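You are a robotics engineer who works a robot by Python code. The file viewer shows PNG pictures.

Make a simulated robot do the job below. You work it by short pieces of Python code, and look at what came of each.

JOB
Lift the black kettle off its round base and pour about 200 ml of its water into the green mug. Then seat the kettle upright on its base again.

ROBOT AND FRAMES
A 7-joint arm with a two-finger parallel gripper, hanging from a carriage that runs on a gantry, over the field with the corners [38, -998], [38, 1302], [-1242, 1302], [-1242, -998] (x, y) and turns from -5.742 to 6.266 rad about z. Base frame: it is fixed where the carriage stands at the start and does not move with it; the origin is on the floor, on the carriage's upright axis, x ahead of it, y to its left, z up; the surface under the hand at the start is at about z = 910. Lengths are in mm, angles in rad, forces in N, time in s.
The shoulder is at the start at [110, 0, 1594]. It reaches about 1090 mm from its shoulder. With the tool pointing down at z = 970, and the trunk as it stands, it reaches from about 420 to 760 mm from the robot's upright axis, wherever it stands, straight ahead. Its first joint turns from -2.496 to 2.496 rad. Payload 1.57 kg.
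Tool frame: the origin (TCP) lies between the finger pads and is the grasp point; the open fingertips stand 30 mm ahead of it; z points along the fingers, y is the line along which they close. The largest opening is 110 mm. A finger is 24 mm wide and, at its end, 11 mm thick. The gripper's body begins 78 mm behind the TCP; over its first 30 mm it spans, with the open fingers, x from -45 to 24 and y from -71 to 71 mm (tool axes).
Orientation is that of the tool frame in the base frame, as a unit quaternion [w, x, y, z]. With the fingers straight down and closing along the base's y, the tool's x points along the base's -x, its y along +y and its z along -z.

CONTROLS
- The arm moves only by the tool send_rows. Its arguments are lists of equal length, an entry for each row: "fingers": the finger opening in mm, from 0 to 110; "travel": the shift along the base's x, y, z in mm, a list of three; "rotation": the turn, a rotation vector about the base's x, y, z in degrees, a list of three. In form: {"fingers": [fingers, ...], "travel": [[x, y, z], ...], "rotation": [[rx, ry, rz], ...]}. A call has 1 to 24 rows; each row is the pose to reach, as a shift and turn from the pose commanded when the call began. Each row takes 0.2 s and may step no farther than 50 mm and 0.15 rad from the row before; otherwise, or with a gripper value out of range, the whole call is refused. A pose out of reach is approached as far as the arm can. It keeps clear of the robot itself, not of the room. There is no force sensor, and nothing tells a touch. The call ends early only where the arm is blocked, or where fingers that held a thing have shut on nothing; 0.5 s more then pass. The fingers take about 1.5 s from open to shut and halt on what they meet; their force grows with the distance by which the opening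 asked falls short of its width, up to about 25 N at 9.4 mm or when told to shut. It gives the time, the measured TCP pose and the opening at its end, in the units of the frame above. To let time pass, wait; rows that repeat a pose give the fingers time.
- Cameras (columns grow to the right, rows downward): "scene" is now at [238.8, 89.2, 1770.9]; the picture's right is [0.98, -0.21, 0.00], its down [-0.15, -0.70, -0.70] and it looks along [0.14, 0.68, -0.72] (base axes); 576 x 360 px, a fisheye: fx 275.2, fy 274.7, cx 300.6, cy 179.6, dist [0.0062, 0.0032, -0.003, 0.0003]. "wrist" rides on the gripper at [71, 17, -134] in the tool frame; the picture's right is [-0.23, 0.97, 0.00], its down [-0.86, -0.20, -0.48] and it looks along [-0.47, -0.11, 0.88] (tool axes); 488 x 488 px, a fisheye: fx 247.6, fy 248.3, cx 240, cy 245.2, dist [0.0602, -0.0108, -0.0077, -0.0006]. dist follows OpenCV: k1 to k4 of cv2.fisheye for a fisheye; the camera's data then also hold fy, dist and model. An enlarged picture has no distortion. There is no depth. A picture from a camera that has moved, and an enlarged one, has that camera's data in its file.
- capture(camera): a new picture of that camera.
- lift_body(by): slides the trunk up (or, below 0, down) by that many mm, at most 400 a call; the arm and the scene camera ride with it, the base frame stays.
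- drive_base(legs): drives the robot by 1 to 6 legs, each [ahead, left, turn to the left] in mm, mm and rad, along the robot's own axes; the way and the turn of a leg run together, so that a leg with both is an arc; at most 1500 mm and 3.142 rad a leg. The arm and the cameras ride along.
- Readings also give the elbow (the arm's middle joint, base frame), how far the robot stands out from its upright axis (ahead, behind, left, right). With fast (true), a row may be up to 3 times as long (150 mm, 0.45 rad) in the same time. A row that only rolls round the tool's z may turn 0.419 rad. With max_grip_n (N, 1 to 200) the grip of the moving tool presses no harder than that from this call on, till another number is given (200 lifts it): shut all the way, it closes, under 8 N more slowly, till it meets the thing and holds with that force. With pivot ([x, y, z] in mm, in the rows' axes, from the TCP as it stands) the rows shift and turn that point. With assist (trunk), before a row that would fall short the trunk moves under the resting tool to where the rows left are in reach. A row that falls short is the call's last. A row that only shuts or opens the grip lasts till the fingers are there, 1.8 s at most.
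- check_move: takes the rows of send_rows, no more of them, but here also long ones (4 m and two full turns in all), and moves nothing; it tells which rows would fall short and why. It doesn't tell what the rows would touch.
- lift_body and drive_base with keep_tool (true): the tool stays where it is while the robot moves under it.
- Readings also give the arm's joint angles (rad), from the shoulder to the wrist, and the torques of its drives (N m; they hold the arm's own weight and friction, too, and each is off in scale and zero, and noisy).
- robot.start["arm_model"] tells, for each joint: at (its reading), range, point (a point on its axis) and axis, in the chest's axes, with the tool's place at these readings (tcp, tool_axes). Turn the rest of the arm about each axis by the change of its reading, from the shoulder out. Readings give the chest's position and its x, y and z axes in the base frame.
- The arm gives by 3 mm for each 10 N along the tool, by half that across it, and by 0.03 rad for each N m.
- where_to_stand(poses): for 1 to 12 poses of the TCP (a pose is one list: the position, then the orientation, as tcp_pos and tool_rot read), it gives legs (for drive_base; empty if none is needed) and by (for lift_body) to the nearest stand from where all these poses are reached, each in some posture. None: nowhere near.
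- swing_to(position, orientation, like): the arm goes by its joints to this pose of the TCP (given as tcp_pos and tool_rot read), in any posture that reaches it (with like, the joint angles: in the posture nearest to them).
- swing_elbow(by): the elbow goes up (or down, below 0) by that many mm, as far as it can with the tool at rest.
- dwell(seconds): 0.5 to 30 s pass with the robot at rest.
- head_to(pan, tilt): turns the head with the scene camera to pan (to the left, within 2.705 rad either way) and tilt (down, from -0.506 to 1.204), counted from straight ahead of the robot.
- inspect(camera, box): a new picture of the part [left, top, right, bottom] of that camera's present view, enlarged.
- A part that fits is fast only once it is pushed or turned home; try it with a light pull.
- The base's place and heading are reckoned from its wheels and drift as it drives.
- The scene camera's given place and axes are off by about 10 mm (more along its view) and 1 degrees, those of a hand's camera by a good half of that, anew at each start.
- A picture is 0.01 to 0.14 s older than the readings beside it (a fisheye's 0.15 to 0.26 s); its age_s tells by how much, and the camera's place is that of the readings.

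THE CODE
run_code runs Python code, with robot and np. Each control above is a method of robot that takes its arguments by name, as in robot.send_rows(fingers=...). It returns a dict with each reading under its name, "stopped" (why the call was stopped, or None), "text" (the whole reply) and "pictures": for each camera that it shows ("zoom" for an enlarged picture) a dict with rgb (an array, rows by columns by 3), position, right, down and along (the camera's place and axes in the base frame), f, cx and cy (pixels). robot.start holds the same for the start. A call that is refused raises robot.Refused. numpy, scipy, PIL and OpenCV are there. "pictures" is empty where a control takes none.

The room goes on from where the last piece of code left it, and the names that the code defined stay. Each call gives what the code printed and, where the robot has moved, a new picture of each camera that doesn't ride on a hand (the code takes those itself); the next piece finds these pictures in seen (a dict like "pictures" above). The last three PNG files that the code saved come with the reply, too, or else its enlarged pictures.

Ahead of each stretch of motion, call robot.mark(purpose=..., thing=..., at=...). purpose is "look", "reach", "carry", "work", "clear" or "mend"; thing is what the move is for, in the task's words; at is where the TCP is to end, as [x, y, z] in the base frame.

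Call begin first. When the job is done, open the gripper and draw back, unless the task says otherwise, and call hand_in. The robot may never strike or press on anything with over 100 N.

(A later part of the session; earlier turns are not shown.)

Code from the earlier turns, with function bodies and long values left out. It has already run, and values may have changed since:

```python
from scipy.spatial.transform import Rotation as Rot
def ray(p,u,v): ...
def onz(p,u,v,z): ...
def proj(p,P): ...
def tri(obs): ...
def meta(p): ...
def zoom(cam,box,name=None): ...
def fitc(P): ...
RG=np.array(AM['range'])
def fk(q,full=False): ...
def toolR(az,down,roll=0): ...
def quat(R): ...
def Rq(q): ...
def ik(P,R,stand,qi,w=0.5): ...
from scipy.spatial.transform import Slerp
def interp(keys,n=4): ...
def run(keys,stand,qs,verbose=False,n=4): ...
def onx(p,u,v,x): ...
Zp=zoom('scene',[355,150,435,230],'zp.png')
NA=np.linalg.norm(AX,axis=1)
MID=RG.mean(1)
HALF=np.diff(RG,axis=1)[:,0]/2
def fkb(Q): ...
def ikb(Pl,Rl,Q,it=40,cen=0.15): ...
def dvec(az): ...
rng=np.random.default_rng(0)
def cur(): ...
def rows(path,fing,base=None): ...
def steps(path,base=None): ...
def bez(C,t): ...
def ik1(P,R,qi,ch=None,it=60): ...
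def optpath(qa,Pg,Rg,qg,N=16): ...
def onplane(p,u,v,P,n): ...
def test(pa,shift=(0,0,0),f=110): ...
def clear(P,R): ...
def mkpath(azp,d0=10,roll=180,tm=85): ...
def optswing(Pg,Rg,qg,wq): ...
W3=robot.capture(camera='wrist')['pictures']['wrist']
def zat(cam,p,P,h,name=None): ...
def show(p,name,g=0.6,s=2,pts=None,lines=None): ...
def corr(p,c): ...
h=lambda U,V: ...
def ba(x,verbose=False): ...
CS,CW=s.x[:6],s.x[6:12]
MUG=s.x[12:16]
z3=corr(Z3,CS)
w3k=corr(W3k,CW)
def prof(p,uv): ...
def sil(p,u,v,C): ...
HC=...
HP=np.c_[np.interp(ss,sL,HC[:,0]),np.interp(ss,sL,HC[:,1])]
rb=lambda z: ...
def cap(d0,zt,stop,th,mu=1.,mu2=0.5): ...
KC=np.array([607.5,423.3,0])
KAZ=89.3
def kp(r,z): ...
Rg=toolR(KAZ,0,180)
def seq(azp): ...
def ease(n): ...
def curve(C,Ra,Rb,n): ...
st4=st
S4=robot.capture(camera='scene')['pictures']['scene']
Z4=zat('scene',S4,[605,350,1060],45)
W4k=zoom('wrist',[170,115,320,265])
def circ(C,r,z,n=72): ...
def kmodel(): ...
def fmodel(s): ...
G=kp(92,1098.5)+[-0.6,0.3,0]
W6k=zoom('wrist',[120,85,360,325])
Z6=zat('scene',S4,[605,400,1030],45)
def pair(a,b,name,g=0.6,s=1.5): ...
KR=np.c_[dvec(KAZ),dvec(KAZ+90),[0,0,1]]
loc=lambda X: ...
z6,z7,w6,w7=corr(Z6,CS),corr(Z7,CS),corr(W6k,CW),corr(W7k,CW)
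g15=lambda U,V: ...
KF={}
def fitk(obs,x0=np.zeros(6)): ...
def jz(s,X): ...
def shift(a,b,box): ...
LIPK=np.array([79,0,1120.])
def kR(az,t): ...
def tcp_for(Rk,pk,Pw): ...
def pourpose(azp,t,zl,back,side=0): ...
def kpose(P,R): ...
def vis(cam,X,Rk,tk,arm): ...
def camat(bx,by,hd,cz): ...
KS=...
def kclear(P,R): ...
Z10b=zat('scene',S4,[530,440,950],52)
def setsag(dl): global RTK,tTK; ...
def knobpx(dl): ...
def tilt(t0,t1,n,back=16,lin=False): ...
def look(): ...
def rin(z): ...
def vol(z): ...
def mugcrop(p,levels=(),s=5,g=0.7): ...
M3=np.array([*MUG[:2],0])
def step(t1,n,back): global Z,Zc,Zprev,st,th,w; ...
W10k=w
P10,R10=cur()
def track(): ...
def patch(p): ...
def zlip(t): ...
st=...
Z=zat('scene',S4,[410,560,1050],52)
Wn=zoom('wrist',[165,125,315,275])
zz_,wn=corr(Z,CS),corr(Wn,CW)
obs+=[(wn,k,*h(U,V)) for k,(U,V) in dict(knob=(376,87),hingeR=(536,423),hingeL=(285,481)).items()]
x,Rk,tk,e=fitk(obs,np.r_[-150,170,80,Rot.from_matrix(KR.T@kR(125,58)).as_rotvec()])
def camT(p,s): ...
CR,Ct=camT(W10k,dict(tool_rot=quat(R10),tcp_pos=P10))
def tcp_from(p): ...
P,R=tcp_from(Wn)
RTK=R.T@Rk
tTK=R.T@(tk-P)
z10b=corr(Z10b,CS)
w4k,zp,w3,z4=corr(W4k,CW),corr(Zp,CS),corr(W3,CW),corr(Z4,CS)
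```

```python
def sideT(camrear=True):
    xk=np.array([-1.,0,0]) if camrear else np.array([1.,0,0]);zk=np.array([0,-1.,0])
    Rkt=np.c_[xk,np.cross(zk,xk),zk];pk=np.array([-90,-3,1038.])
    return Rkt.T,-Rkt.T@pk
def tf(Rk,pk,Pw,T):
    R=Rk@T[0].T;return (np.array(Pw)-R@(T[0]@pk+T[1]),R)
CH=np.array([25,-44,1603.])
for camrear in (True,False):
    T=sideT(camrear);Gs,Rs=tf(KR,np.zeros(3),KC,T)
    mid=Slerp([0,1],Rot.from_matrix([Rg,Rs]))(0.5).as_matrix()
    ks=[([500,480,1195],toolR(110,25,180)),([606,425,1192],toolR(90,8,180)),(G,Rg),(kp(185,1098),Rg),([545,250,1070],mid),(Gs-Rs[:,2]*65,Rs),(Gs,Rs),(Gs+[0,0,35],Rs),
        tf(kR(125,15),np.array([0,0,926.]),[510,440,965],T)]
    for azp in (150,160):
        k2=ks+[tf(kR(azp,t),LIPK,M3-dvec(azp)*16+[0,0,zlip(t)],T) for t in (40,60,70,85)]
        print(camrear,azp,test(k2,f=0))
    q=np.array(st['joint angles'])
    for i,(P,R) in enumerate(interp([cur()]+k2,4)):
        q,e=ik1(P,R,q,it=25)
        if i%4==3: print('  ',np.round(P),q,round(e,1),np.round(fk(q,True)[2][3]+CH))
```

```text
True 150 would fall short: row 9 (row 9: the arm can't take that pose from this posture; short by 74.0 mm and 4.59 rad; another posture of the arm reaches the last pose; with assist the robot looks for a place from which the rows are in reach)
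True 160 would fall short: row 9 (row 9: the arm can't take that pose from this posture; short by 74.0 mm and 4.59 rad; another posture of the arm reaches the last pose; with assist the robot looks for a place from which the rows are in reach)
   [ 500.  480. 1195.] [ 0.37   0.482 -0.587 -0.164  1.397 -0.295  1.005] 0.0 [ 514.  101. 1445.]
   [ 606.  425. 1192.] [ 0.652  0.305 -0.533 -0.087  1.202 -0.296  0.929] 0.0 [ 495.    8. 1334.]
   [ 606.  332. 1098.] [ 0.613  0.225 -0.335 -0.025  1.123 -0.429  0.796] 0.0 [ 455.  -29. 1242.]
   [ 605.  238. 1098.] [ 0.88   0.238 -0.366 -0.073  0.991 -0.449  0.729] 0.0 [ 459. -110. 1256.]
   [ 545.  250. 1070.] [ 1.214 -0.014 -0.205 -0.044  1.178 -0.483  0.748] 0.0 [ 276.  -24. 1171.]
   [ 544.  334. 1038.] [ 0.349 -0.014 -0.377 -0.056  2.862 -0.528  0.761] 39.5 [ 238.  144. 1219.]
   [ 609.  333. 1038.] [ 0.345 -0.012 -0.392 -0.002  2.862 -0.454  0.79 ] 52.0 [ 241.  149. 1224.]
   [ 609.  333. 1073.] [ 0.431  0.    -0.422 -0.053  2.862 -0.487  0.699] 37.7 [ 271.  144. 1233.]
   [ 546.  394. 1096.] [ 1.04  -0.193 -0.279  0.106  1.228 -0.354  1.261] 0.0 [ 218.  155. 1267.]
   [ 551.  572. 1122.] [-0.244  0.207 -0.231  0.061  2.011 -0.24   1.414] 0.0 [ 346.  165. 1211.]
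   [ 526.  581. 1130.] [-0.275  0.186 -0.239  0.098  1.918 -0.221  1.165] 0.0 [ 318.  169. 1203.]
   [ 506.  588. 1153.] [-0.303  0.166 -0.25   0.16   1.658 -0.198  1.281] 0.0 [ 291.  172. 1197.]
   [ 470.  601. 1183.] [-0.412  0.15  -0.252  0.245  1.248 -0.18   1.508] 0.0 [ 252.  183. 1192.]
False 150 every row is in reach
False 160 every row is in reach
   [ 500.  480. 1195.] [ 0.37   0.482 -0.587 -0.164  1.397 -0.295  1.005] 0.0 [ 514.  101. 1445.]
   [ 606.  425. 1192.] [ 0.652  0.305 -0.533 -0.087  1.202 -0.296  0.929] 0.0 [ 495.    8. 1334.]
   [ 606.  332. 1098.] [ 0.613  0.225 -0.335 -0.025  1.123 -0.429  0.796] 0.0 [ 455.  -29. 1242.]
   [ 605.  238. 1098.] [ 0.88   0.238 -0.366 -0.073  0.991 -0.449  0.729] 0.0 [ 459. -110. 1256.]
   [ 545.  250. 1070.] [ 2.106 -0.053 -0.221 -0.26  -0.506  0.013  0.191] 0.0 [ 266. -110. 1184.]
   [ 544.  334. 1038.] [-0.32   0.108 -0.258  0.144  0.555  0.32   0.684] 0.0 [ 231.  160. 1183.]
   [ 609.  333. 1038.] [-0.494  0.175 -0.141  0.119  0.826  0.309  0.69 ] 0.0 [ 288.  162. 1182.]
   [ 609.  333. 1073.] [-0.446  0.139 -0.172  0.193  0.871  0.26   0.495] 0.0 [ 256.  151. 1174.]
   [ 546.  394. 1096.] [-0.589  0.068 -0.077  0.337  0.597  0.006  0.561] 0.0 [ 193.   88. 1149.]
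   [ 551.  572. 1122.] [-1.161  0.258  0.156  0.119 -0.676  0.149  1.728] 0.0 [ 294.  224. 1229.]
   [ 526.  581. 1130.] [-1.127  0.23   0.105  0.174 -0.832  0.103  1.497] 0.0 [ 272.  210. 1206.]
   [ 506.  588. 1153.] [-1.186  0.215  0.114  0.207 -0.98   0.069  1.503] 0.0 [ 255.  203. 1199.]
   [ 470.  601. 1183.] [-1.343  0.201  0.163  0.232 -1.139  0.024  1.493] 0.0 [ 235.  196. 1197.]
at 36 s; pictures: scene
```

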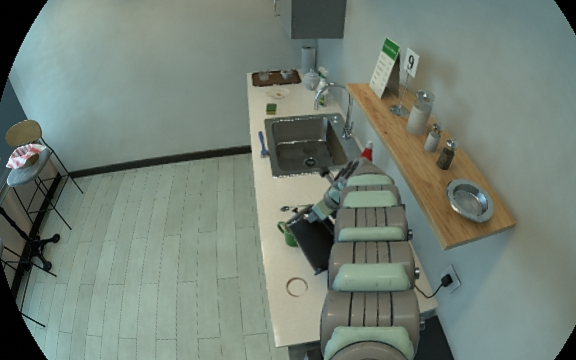

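```python
P0,Ra=cur()
C=[[*P0,125,64.3],[465,485,1200,122,42],[540,425,1202,102,20],[606,415,1197,90,8]]
pa=[(c[:3],toolR(c[3],c[4],180)) for c in [bez(C,t) for t in ease(22)]]
RTK1,tTK1=RTK.copy(),tTK.copy();PIV=np.array([2,0,0.])
for tmin in (15,27,40):
    o=[]
    for P,R in pa:
        setsag(max(0,tmin-(np.degrees(np.arcsin(-R[2,2]))-9)));Rk,tk=kpose(P,R);X=KS@Rk.T+tk
        o.append(kclear(P,R)+[round(min(np.linalg.norm(X[:,:2]-[693,665],axis=1).min()-60,np.linalg.norm(X[:,:2]-[675,578],axis=1).min()-14))])
    print(tmin,np.min(o,0))
setsag(0)
c=test(pa,f=0);print(steps(pa),c)
if c.startswith('every'):
    robot.mark(purpose='mend',thing='black kettle',at=[float(a) for a in G])
    st=robot.send_rows(**rows(pa,0));print(st['text'])
    Wn=zoom('wrist',[120,85,360,325]);show(Wn,'b.png',g=0.55)
    Z=zat('scene',S4,[605,450,1040],52);show(Z,'a.png')
```

```text
15 [18 52 21 72 23]
27 [18 26 21 72 29]
40 [18 15 21 72 41]
(np.float64(16.8636213069276), 0.08544740740393866) every row is in reach
time_s: 43.1
tcp_pos: [607.2, 413.4, 1199.8]
tool_rot: [-0.454, 0.54, 0.537, 0.462]
gripper_width: 24.2
joint angles: [0.382, 0.11, -0.466, 0.248, 0.552, -0.492, 1.541]
joint torques: [-2.33, 15.39, -37.07, 8.94, 9.36, -1.94, 0.19]
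elbow: [393.4, 86.9, 1258.6]
joints allow a turn about the tool's z of: [1.571, -4.712]
trunk travel left (down, up): [-542.0, 53.0]
robot x, y, heading: [25.2, -41.3, 0.004]
stands out: [637.0, 140.0, 491.0, 101.0]
chest position: [25.0, -45.9, 1606.0]
chest axes: [[1.0, -0.0007, -0.0005], [0.0007, 1.0, -0.0009], [0.0005, 0.0009, 1.0]]
head pan, tilt: [1.363, 0.801]
at 43 s; pictures: scene, b.png, a.png
```

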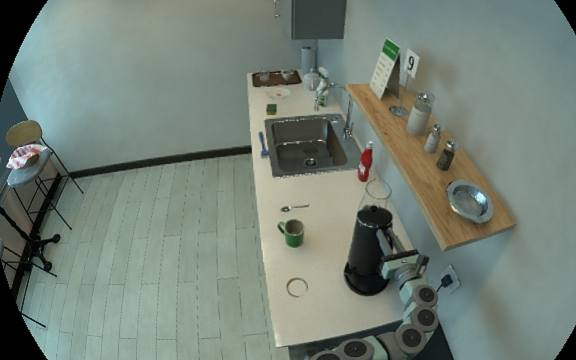

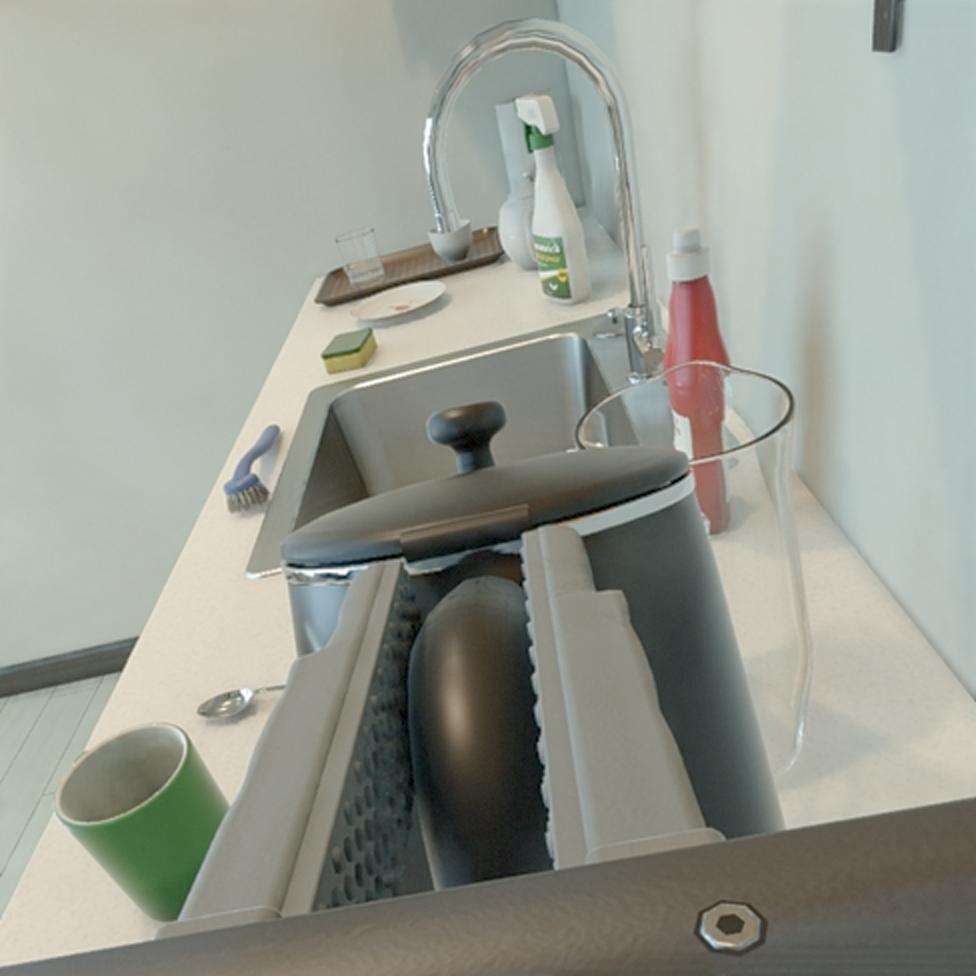

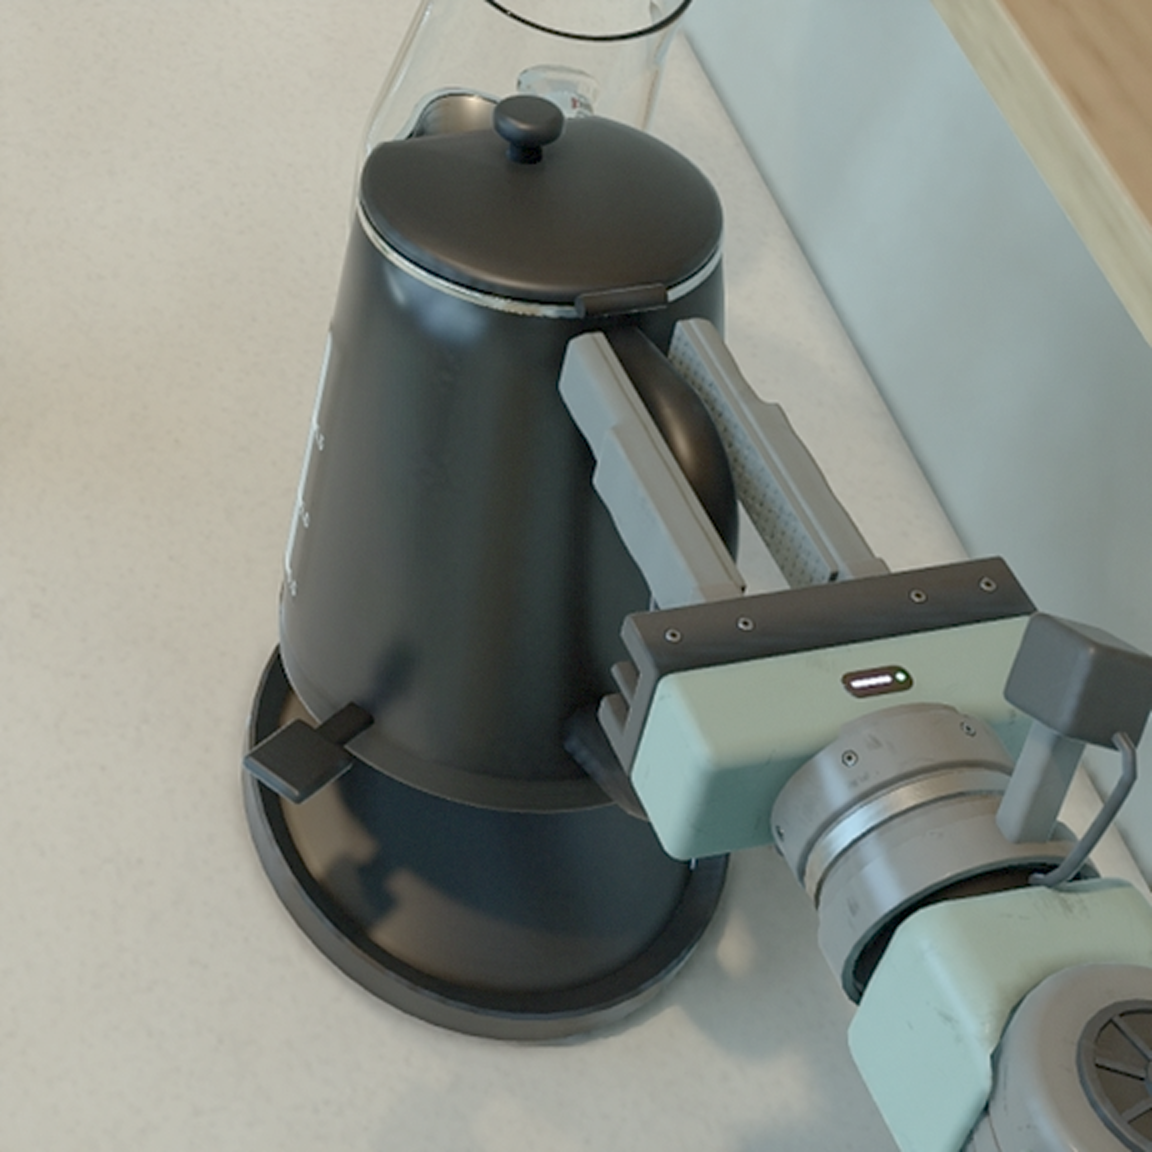

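```python
zz_,wn=corr(Z,CS),corr(Wn,CW)
obs=[(zz_,k,*h(U,V)) for k,(U,V) in dict(knob=(529,121),hingeL=(580,306),hingeR=(666,293),spout=(455,90),m15=(313,428),m10=(299,506),m05=(286,577),lev=(243,762),lev3=(297,801)).items()]
obs+=[(wn,k,*h(U,V)) for k,(U,V) in dict(knob=(466,423),hingeR=(528,520),hingeL=(403,546)).items()]
x,Rk,tk,e=fitk(obs);print(Rot.from_matrix(Rk).as_euler('ZYX',degrees=True),e,'edge',Rk@[79,0,922]+tk)
P,R=tcp_from(Wn);print(P,cur()[0])
print('handle in tool',[np.round((R.T@(Rk@[-r,0,z]+tk-P))[[2,0]],1) for r,z in HC[:7]],np.degrees(np.arcsin(-R[2,2])))
Wn2=zoom('wrist',[120,85,360,325]);Z2=zat('scene',S4,[605,450,1040],52)
print(shift(Wn,Wn2,(210,197,256,236)),shift(Z,Z2,(118,350,190,405)),shift(Z,Z2,(240,45,290,85)),shift(Z,Z2,(170,470,350,530)),tcp_from(Wn2)[0],Z['position'],Z2['position'])
Zc=zat('scene',S4,[365,630,985],16);show(Zc,'b.png',g=0.7,s=1.5);ZE=Zc
show(corr(Z2,CS),'a.png',pts=np.array([Rk@v+tk for v in KF.values()]),lines=[circ(KC,90.3,910),circ([0,0],59.4,1122)@Rk.T+tk,circ([0,0],80,922)@Rk.T+tk])
```

```text
[89.299 21.917  1.405] [1.228 1.115 0.606 2.225 1.579 1.018 1.368 1.976 0.846 1.064 0.557 1.766] edge [603.218 507.894 964.135]
[ 605.903  415.4   1197.005] [ 607.2  413.4 1199.8]
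handle in tool [array([33.2, -6.2]), array([15.6, -2.1]), array([-0.7,  2.6]), array([-15. ,   2.9]), array([-28. ,  -4.4]), array([-36.8, -15.7]), array([-42.2, -35. ])] 8.95965533655519
(0, 0, 1.0) (0, 0, 1.0) (0, 0, 1.0) (0, 0, 1.0) [ 605.903  415.4   1197.005] [ 263.9   44.7 1868.2] [ 263.9   44.7 1868.2]
at 43 s; pictures: b.png, a.png
```

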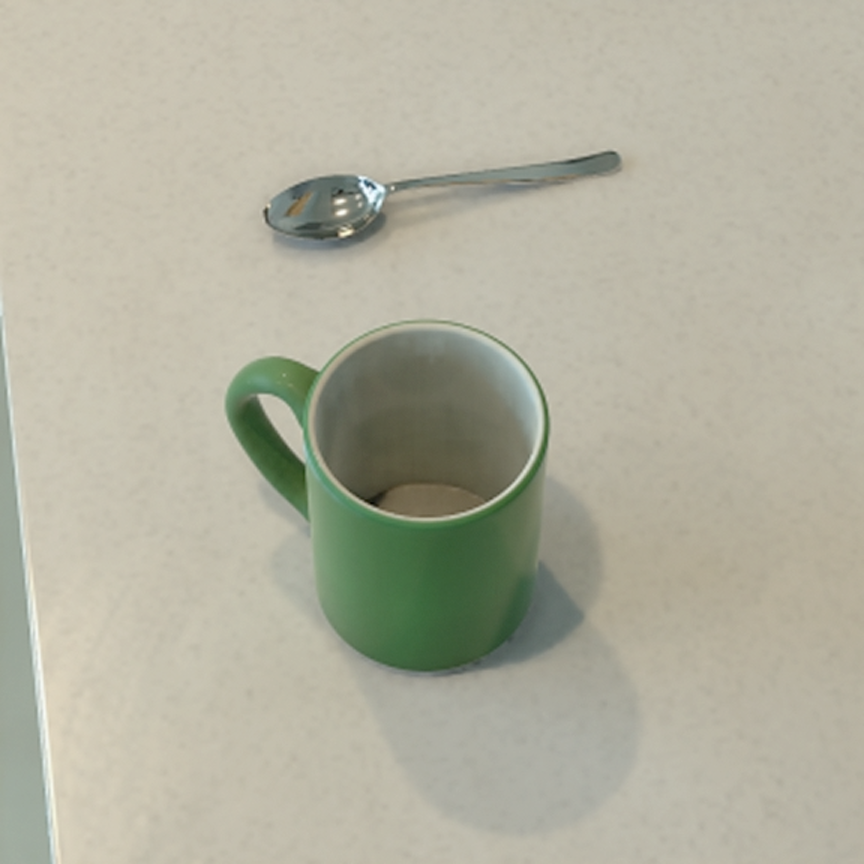

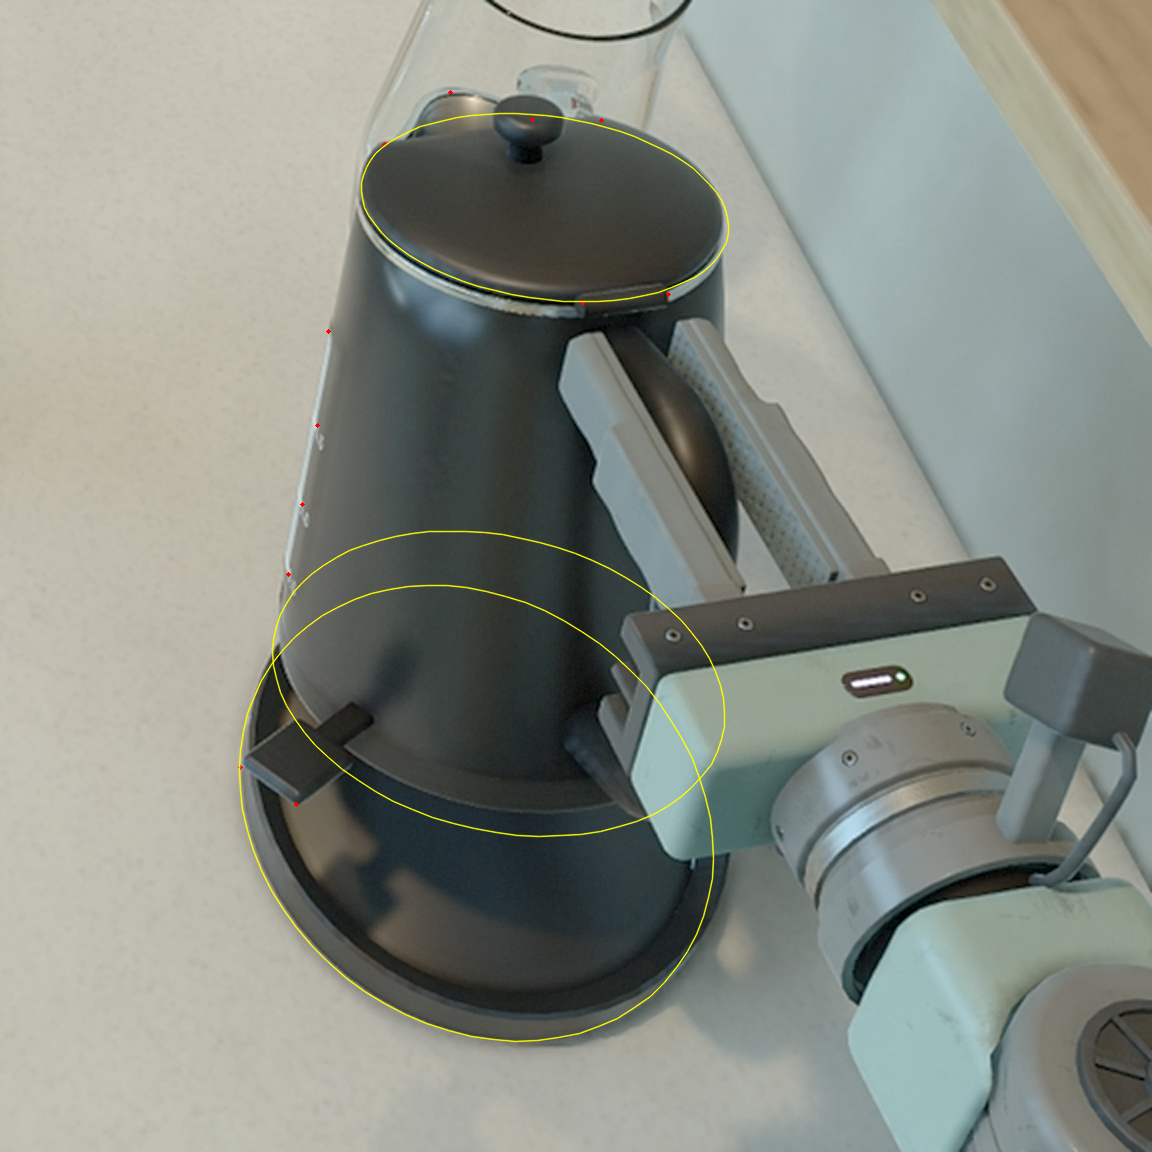

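```python
st=dict(st,tcp_pos=list(P),tool_rot=quat(R))
P0,Ra=cur()
def rock(t):
    s=t/22.;E=KC+dvec(KAZ)*(78-7*s)+[0.8,0,928];piv=E+kR(KAZ,t)@[-173,0,178];R=toolR(KAZ,8*s,180)
    return (piv-R@[2.6,0,-0.7]-[0,0,2*(1-s)],R)
A=rock(22);pa=curve([P0,(P0+A[0])/2+[0,-2,0],A[0]],Ra,A[1],5)+[rock(22*(1-t)) for t in ease(10)]
print(steps(pa),test(pa,f=0),pa[4][0],pa[-1][0])
st=robot.send_rows(**rows(pa,0));print(st['text'])
Wn=zoom('wrist',[120,85,360,325]);pair(W6k,Wn,'b.png')
Z=zat('scene',S4,[605,400,1030],45);pair(Z6,Z,'a.png')
```

```text
(np.float64(13.39853646827415), 0.020664698343612883) every row is in reach [ 608.026  400.91  1155.174] [ 607.148  329.007 1101.4  ]
time_s: 46.3
tcp_pos: [606.8, 331.5, 1108.2]
tool_rot: [0.508, -0.494, -0.49, -0.508]
gripper_width: 24.1
joint angles: [0.475, 0.209, -0.283, 0.047, 1.169, -0.469, 0.967]
joint torques: [-0.88, 11.73, -11.76, 6.14, 3.04, -0.69, -0.06]
elbow: [436.0, -23.3, 1216.6]
joints allow a turn about the tool's z of: [2.618, -4.189]
trunk travel left (down, up): [-542.0, 53.0]
robot x, y, heading: [25.1, -41.2, 0.004]
stands out: [648.0, 140.0, 405.0, 119.0]
chest position: [24.0, -43.6, 1607.2]
chest axes: [[1.0, 0.0, -0.0002], [0.0, 1.0, -0.0001], [0.0002, 0.0001, 1.0]]
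head pan, tilt: [1.363, 0.801]
at 46 s; pictures: scene, b.png, a.png
```

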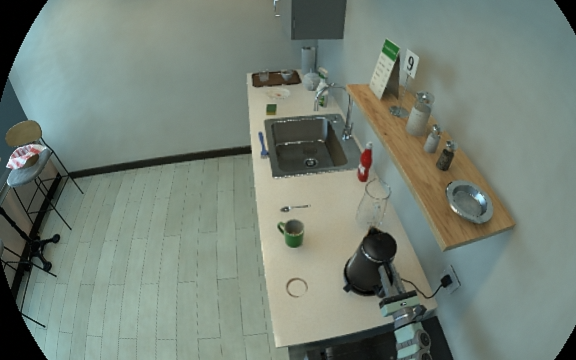

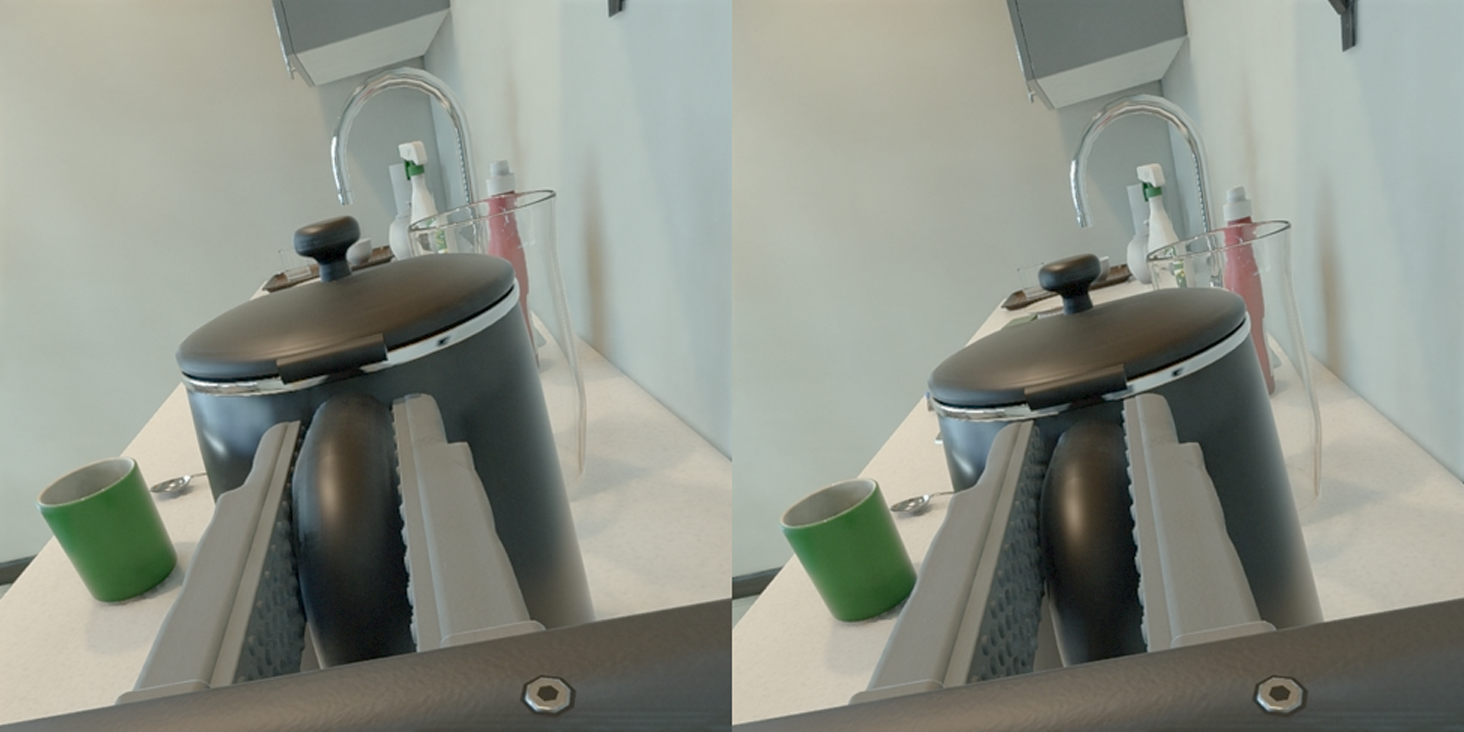

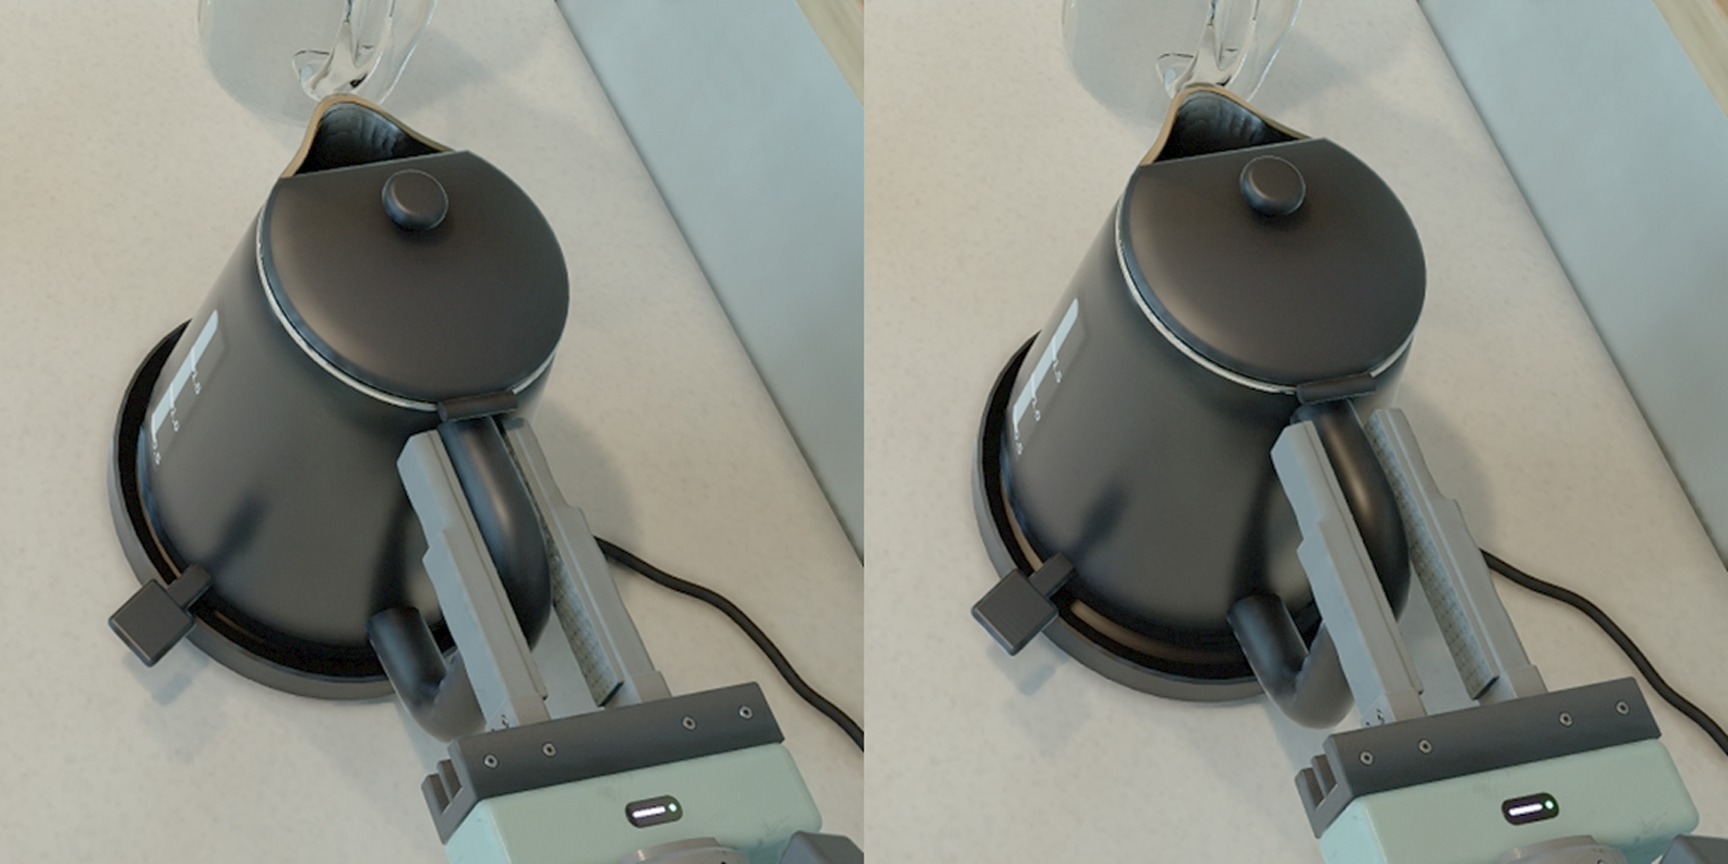

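```python
zz_,wn=corr(Z,CS),corr(Wn,CW)
obs=[(zz_,k,*g15(U-864,V)) for k,(U,V) in dict(spout=(1197,84),lidL=(1140,165),lidR=(1326,138),knob=(1273,186),hingeR=(1373,383),hingeL=(1300,394),mtop=(1075,299),lev=(971,610),lev3=(1013,652)).items()]
obs+=[(wn,k,*g15(U-732,V)) for k,(U,V) in dict(knob=(1069,272),hingeR=(1126,377),hingeL=(1028,402)).items()]
x,Rk,tk,e=fitk(obs);print(Rot.from_matrix(Rk).as_euler('ZYX',degrees=True),e,'bottom',Rk@[0,0,928]+tk)
def spath(T,azp):
    Gs,Rs=tf(KR,np.zeros(3),KC,T)
    return [(Gs-Rs[:,2]*65,Rs),(Gs,Rs),(Gs+[0,0,35],Rs),tf(kR((90+azp)/2,15),np.array([0,0,926.]),[510,440,965],T)]+[tf(kR(azp,t),LIPK,M3-dvec(azp)*16+[0,0,zlip(t)],T) for t in (40,60,70,85)]
grid=np.array([(x,y,z) for x in range(-275,31,60) for y in range(-44,500,70) for z in (1603,)],float);NS=8
out=[];QQ=[]
for camrear in (True,False):
  T=sideT(camrear)
  for azp in (110,125,140,155):
    ks=spath(T,azp);path=[ks[0]]+interp(ks,2)
    B=np.repeat(grid,NS,0);Q=np.tile([0,0.25,-0.1,-0.1,0,0,0.],(len(B),1))+HALF*rng.uniform(-.8,.8,(len(B),7))*[.4,.4,.6,.5,1,1,1];Q=np.clip(Q,RG[:,0]+.01,RG[:,1]-.01)
    worst=np.zeros(len(B));um=worst.copy();sv=worst+1e9;Qs=[]
    for i,(P,R) in enumerate(path):
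        Q,e=ikb(P-B,R[None],Q,it=60 if i==0 else 14,cen=0.15 if i==0 else 0.03)
        worst=np.maximum(worst,e);um=np.maximum(um,np.abs((Q-MID)/HALF).max(1));Qs.append(Q)
        sv=np.minimum(sv,np.linalg.svd(fkb(Q)[2]/NA,compute_uv=False)[:,-1])
    Qs=np.array(Qs);tr=(np.abs(np.diff(Qs,axis=0))*NA).sum((0,2))
    P,R=ks[6];pts=fkb(Qs[12])[3]+B[:,None];Rk2,tk2=R@T[0],R@T[1]+P
    for j in np.where((worst<1)&(um<0.92))[0]:
        cam=camat(B[j,0],B[j,1],0,1603)
        arm=[(pts[j,2],pts[j,3],70),(pts[j,3],pts[j,5],65),(pts[j,5],P-R[:,2]*110,50),(P+R@[0,-45,-105],P+R@[0,45,-105],33),(P+R@[20,17,-140],P+R@[75,17,-140],20)]
        v=vis(cam,np.vstack([circ(MUG,35,970,37)[:-1],Rk2@[82,0,1123]+tk2]),Rk2,tk2,arm)
        out.append((camrear,azp,B[j,0],B[j,1],um[j],sv[j],tr[j],np.abs(Qs[:,j,5]).min(),v[:-1].sum(),v[-1]));QQ.append(Qs[:,j])
out=np.array(out)
for cr in (1,0):
    idx=np.where((out[:,0]==cr)&(out[:,8]>=9)&(out[:,9]>0))[0];done=set()
    for j in idx[np.argsort(out[idx,6]-out[idx,5]*0.02-out[idx,7]*5+np.hypot(out[idx,2]-25,out[idx,3]+44)*0.003)]:
        if tuple(out[j,:4]) in done: continue
        done.add(tuple(out[j,:4]));print(np.round(out[j],2),'\n      ',QQ[j][2],QQ[j][12])
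        if len(done)>6:break
```

```text
[89.496  0.351 -0.255] [0.575 0.963 0.645 0.881 1.58  1.211 0.406 0.302 1.052 2.276 1.439 2.004] bottom [609.04  429.628 928.05 ]
[  1.   125.    25.   376.     0.82  65.68   4.93   0.32  12.     1.  ] 
       [ 1.001 -0.061 -0.11   0.249  1.83  -0.349  2.25 ] [ 0.546 -0.158  0.082  0.435  1.866 -0.383  1.583]
[  1.   125.    25.   306.     0.77  56.52   5.11   0.3   10.     1.  ] 
       [ 1.026 -0.1   -0.163  0.232  1.806 -0.357  2.049] [ 0.373 -0.174 -0.028  0.432  1.747 -0.345  1.492]
[  1.   155.    25.   306.     0.84  65.2    5.83   0.33  10.     1.  ] 
       [ 1.026 -0.1   -0.163  0.232  1.806 -0.357  2.049] [ 0.141 -0.019  0.021  0.408  1.612 -0.424  1.926]
[  1.   125.   -35.   376.     0.83  56.89   5.47   0.31  11.     1.  ] 
       [ 1.07  -0.031 -0.184  0.206  1.731 -0.333  2.159] [ 0.537 -0.111  0.013  0.437  1.666 -0.383  1.751]
[  1.   125.   -35.   306.     0.79  53.24   5.72   0.31  10.     1.  ] 
       [ 1.115 -0.07  -0.228  0.179  1.724 -0.341  1.927] [ 0.407 -0.128 -0.088  0.433  1.533 -0.354  1.659]
[  1.   155.    25.    26.     0.85  68.66   6.91   0.31  10.     1.  ] 
       [-1.346  0.284  0.302 -0.122  1.015  0.333 -1.723] [-1.738  0.343  0.469 -0.12  -0.291  0.317 -2.179]
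[  1.   140.   -35.   376.     0.86  56.92   5.64   0.31  11.     1.  ] 
       [ 1.059 -0.029 -0.181  0.206  1.743 -0.331  2.159] [ 0.417 -0.035  0.029  0.416  1.632 -0.428  1.906]
[  0.   125.    25.   376.     0.65  67.63   5.02   0.34  12.     1.  ] 
       [ 1.076 -0.069 -0.125  0.251  1.748 -0.363 -0.883] [ 0.575 -0.16   0.075  0.437  1.842 -0.393 -1.554]
[  0.   140.    25.   306.     0.65  63.24   5.32   0.34  10.     1.  ] 
       [ 1.072 -0.106 -0.167  0.232  1.758 -0.366 -1.089] [ 0.257 -0.095  0.     0.434  1.626 -0.378 -1.351]
[  0.   155.    25.   306.     0.69  66.22   5.86   0.34  10.     1.  ] 
       [ 1.072 -0.106 -0.167  0.232  1.758 -0.366 -1.089] [ 0.144 -0.019  0.02   0.409  1.609 -0.425 -1.216]
[  0.   140.   -35.    96.     0.9   69.99   6.38   0.29  11.     1.  ] 
       [-1.23   0.261  0.336 -0.095  0.88   0.297  1.504] [-1.701  0.363  0.525 -0.197 -0.17   0.373  0.842]
[  0.   125.   -35.   376.     0.64  56.85   5.47   0.32  11.     1.  ] 
       [ 1.1   -0.035 -0.19   0.205  1.698 -0.337 -0.983] [ 0.526 -0.11   0.017  0.437  1.675 -0.379 -1.39 ]
[  0.   140.    25.   236.     0.66  54.53   5.79   0.3   10.     1.  ] 
       [ 1.093 -0.135 -0.202  0.192  1.78  -0.376 -1.346] [ 0.123 -0.094 -0.103  0.427  1.46  -0.344 -1.393]
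[  0.   140.   -35.   376.     0.7   56.85   5.65   0.32  11.     1.  ] 
       [ 1.1   -0.035 -0.19   0.205  1.697 -0.337 -0.983] [ 0.41  -0.034  0.032  0.415  1.639 -0.426 -1.235]
at 46 s; pictures: none, as the robot has not moved
```

```python
TS=sideT(False);KC2=KC+[1,4,0]
Gs,Rs=tf(KR,np.zeros(3),KC2,TS)
print(Rs, Rot.from_matrix(toolR(KAZ-90,0).T@Rs).as_rotvec(degrees=True))
def gpts(w):
    f=[[x,s*(w/2+t*np.interp(z,[-78,-19,-18,30],[19,18,14,11])),z] for x in (-12,0,12) for s in (-1,1) for t in (0,.5,1) for z in np.arange(-78,31,6)]
    b=[[x,y,z] for x in (-26,0,24) for y in np.linspace(-71,71,7) for z in (-78,-100,-135)]+[[-45,y,z] for y in (-25,0,25) for z in (-80,-120)]
    c=[[71+a,17+b_,-134+c_] for a in (-22,22) for b_ in (-22,22) for c_ in (-30,10)]
    return np.array(f+b+c,float)
H3=np.c_[-HP[:,0],np.zeros(len(HP)),HP[:,1]]
def gclear(P,R,w,Rk=None,tk=None):
    Rk=KR if Rk is None else Rk;tk=KC2 if tk is None else tk
    X=gpts(w)@R.T+P;L=(X-tk)@Rk
    dh=np.linalg.norm(L[:,None]-H3,axis=-1).min()-11.7
    db=np.hypot(np.maximum(np.linalg.norm(L[:,:2],axis=1)-rb(L[:,2]),0),np.maximum(L[:,2]-1130,0)).min()
    dl=np.hypot(np.maximum(np.linalg.norm(L[:,:2]-[-53,96],axis=1)-20,0),np.maximum(L[:,2]-950,0)).min()
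    return [round(float(a)) for a in (dh,db,dl,X[:,2].min()-910)]
P0,Ra=cur();RL=Rot.from_matrix(toolR(KAZ-90,0).T@Rs).as_rotvec(degrees=True)[2]%360
C=[[*P0,89.6,-1.7,180],[606,262,1106,89.6,0,180],[606,205,1100,89,0,180],[570,215,1078,70,0,180+(RL-180)*.35],[535,250,1060,45,0,180+(RL-180)*.75]]
pa=[(P0,Ra)]+[(c[:3],toolR(*c[3:])) for c in [bez(C,t) for t in np.linspace(0,1,21)[1:]]]
print(steps(pa),[gclear(P,R,50) for P,R in pa[::2]])
sh=np.array([0,370,0.]);Pm,Rm=pa[-1]
later=[(Pm-sh*.5,Rm),(Pm-sh,Rm)]+[(P-sh,R) for P,R in spath(TS,125)]
c1=test(pa,f=50);c2=test(pa[4::4]+later+later[-2:1:-1],f=50);print(c1,c2)
```

```text
[[ 0.012  0.     1.   ]
 [ 1.     0.    -0.012]
 [ 0.     1.     0.   ]] [-0.  0. 90.]
(np.float64(13.696095012103832), 0.15085090314834126) [[13, 9, 153, 149], [13, 35, 154, 150], [12, 58, 158, 148], [16, 78, 161, 145], [26, 93, 162, 141], [35, 102, 160, 135], [42, 107, 155, 127], [45, 106, 146, 115], [45, 102, 136, 99], [45, 95, 124, 85], [46, 86, 108, 74]]
every row is in reach every row is in reach
at 46 s; pictures: scene
```

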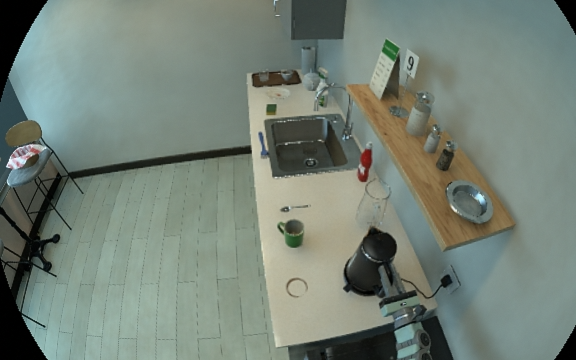

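```python
tt=0.5*ease(23)+0.5*np.linspace(0,1,24)[1:]
pa=[(P0,Ra)]+[(c[:3],toolR(*c[3:])) for c in [bez(C,t) for t in tt]];print(steps(pa))
sh=np.array([-60,370,0.])
later=[(Pm-sh*.5,Rm),(Pm-sh,Rm)]+[(P-sh,R) for P,R in spath(TS,130)]
c2=test(pa[3::4]+later+later[-2:1:-1],f=50);print(c2)
if c2.startswith('every'):
    robot.mark(purpose='mend',thing='black kettle',at=[float(a) for a in Gs])
    st=robot.send_rows(**rows(pa,50));print(st['text'])
    Zr=zat('scene',S4,[605,400,1030],45);show(corr(Zr,CS),'a.png',lines=kmodel()+[circ(KC,90.3,910)])
    if st['stopped'] is None:
        st=robot.drive_base(legs=[[-59,370,0]],keep_tool=True);print(st['text'])
    W12=robot.capture(camera='wrist')['pictures']['wrist'];show(W12,'b.png')
```

```text
(np.float64(10.423346588130862), 0.11725003079259085)
every row is in reach
time_s: 52.9
tcp_pos: [536.3, 248.7, 1056.8]
tool_rot: [0.144, 0.401, 0.587, 0.689]
gripper_width: 49.6
joint angles: [0.461, -0.159, -0.314, 0.374, 1.121, -0.408, -0.176]
joint torques: [-0.28, 1.99, -9.18, 2.56, 2.46, -0.83, -0.06]
elbow: [150.6, 107.0, 1164.1]
joints allow a turn about the tool's z of: [3.665, -2.793]
trunk travel left (down, up): [-542.0, 53.0]
robot x, y, heading: [25.1, -41.2, 0.004]
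stands out: [549.0, 140.0, 331.0, 102.0]
chest position: [24.1, -43.6, 1607.2]
chest axes: [[1.0, 0.0, 0.0], [0.0, 1.0, 0.0], [0.0, 0.0, 1.0]]
head pan, tilt: [1.363, 0.801]
time_s: 61.1
tcp_pos: [534.2, 246.0, 1056.8]
tool_rot: [0.144, 0.401, 0.586, 0.689]
gripper_width: 49.6
joint angles: [0.997, 0.063, -0.028, 0.255, 1.447, -0.572, 0.023]
joint torques: [-0.08, 8.29, -4.32, 3.0, 3.02, -0.67, 0.0]
elbow: [180.2, 186.7, 1138.7]
trunk travel left (down, up): [-545.0, 50.0]
robot x, y, heading: [-31.4, 327.4, 0.002]
stands out: [608.0, 140.0, 118.0, 315.0]
chest position: [-34.3, 323.9, 1606.4]
chest axes: [[1.0, -0.0024, 0.0], [0.0024, 1.0, -0.0001], [0.0, 0.0001, 1.0]]
head pan, tilt: [1.363, 0.801]
at 61 s; pictures: scene, a.png, b.png
```

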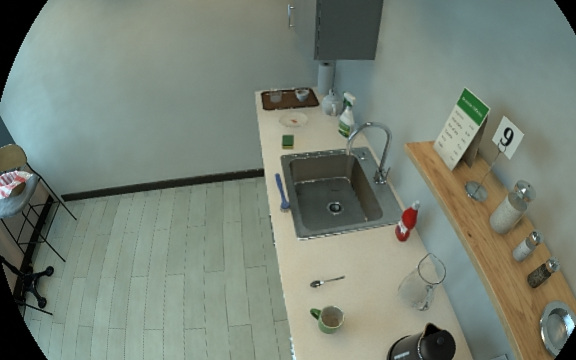

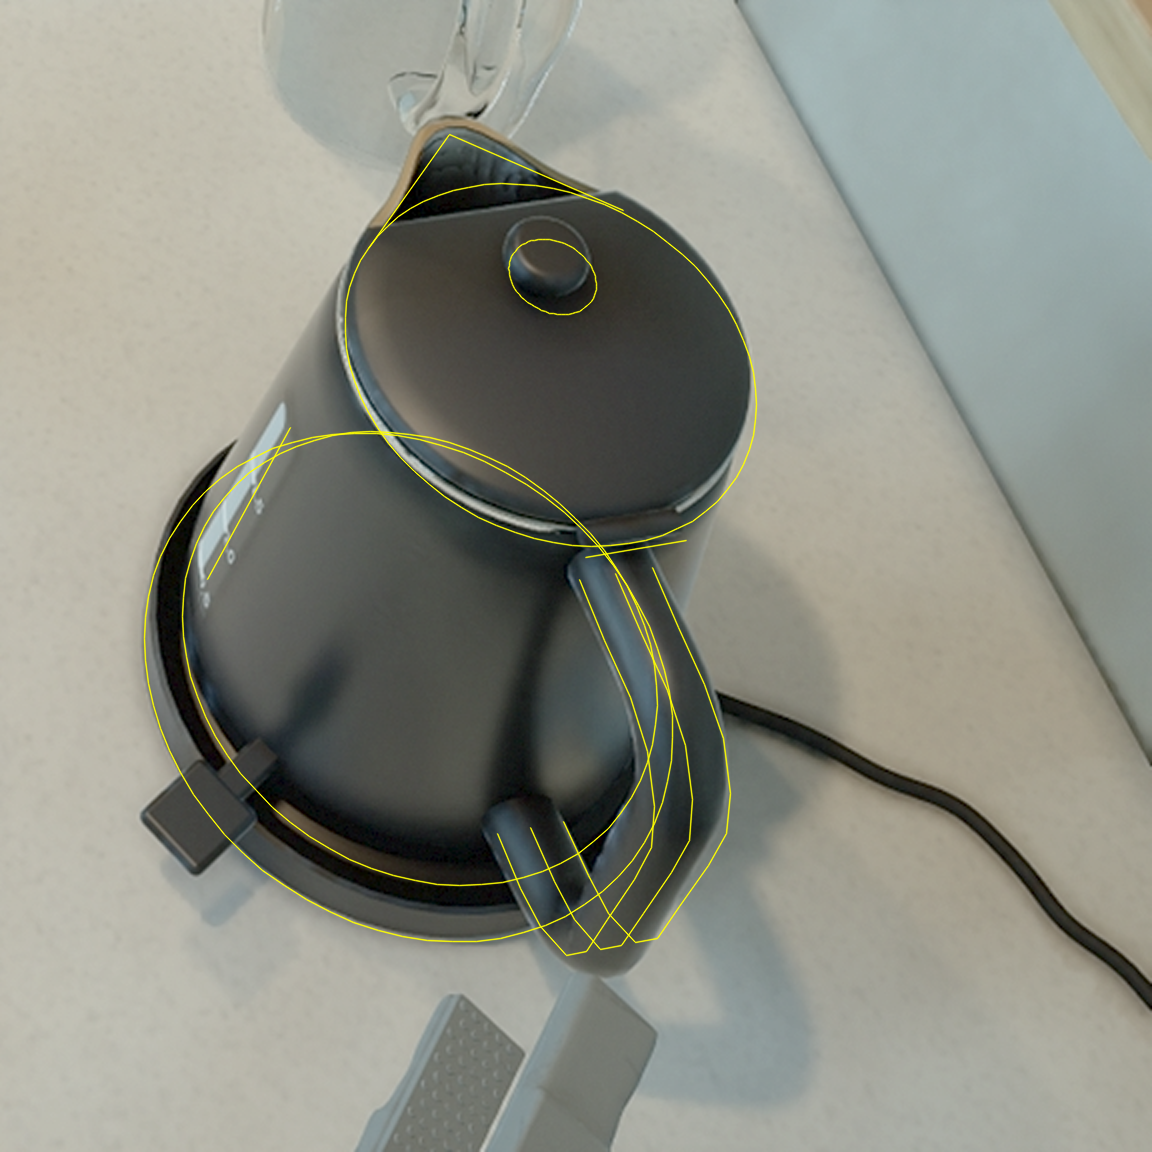

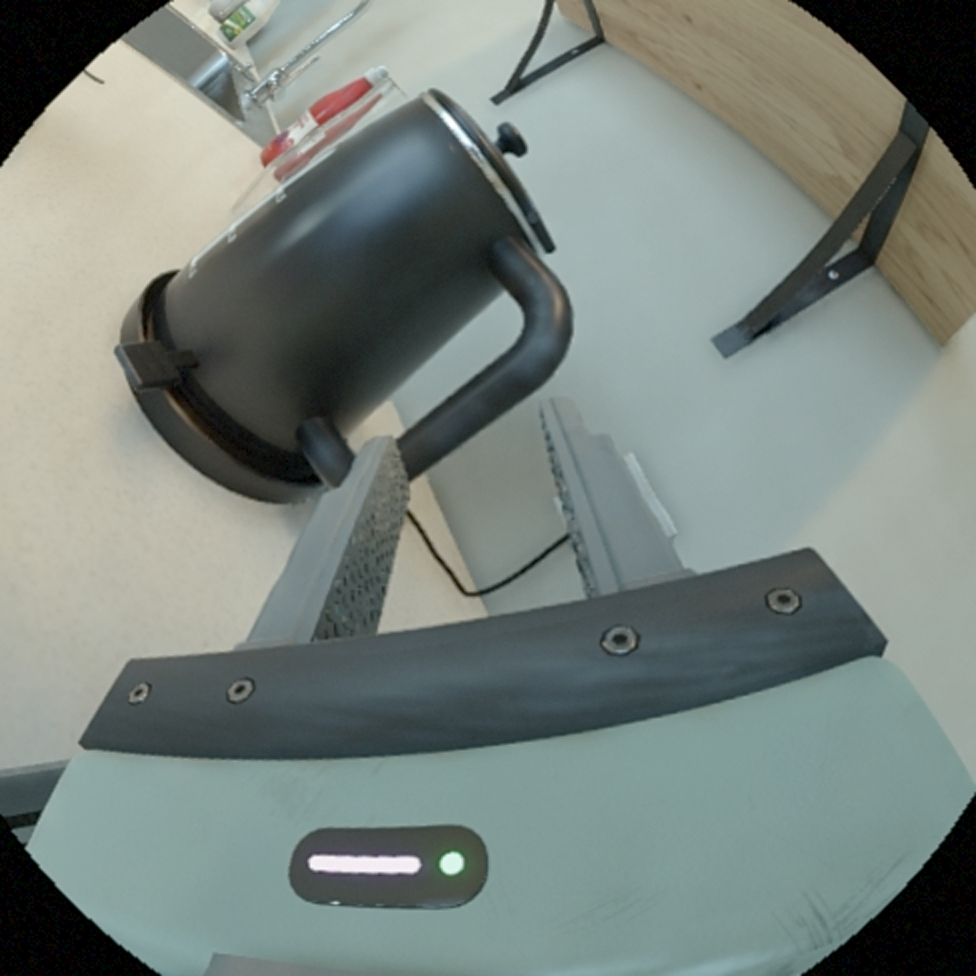

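```python
st12=st;W12k=zoom('wrist',[120,80,300,260])
KC2=KC+[0,5.5,0];Gs,Rs=tf(KR,np.zeros(3),KC2,TS);CH=np.array(st['chest position'])
r_=robot.head_to(pan=1.363,tilt=1.2)
P0,Ra=cur();P1=Gs-Rs[:,2]*62
pa=curve([P0,[520,300,1045],P1],Ra,Rs,10)
print(steps(pa),np.min([gclear(P,R,50) for P,R in pa],0));c=test(pa+spath(TS,135)[1:],f=50);print(c)
if c.startswith('every'):
    st=robot.send_rows(**rows(pa,50));print(st['text'])
st13=st
W13k=zoom('wrist',[95,70,395,370]);show(W13k,'b.png')
S5=robot.capture(camera='scene')['pictures']['scene']
Z13=zat('scene',S5,[600,400,1030],45);show(Z13,'a.png');show(W12k,'c.png')
```

```text
(np.float64(14.48810691899719), 0.1280272553215292) [25  9 29 57]
every row is in reach
time_s: 64.9
tcp_pos: [546.8, 339.1, 1038.4]
tool_rot: [0.505, 0.504, 0.496, 0.495]
gripper_width: 49.6
joint angles: [0.949, -0.171, -0.281, 0.353, 1.452, -0.333, -0.798]
joint torques: [-0.83, 0.8, -7.91, 2.19, 1.6, -1.14, 0.01]
elbow: [135.0, 461.4, 1156.4]
joints allow a turn about the tool's z of: [4.363, -2.094]
trunk travel left (down, up): [-545.0, 50.0]
robot x, y, heading: [-31.4, 327.5, 0.002]
stands out: [612.0, 140.0, 228.0, 106.0]
chest position: [-34.4, 323.9, 1606.4]
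chest axes: [[1.0, -0.0025, 0.0], [0.0025, 1.0, 0.0], [0.0, 0.0, 1.0]]
head pan, tilt: [1.363, 1.199]
at 65 s; pictures: scene, b.png, a.png, c.png
```

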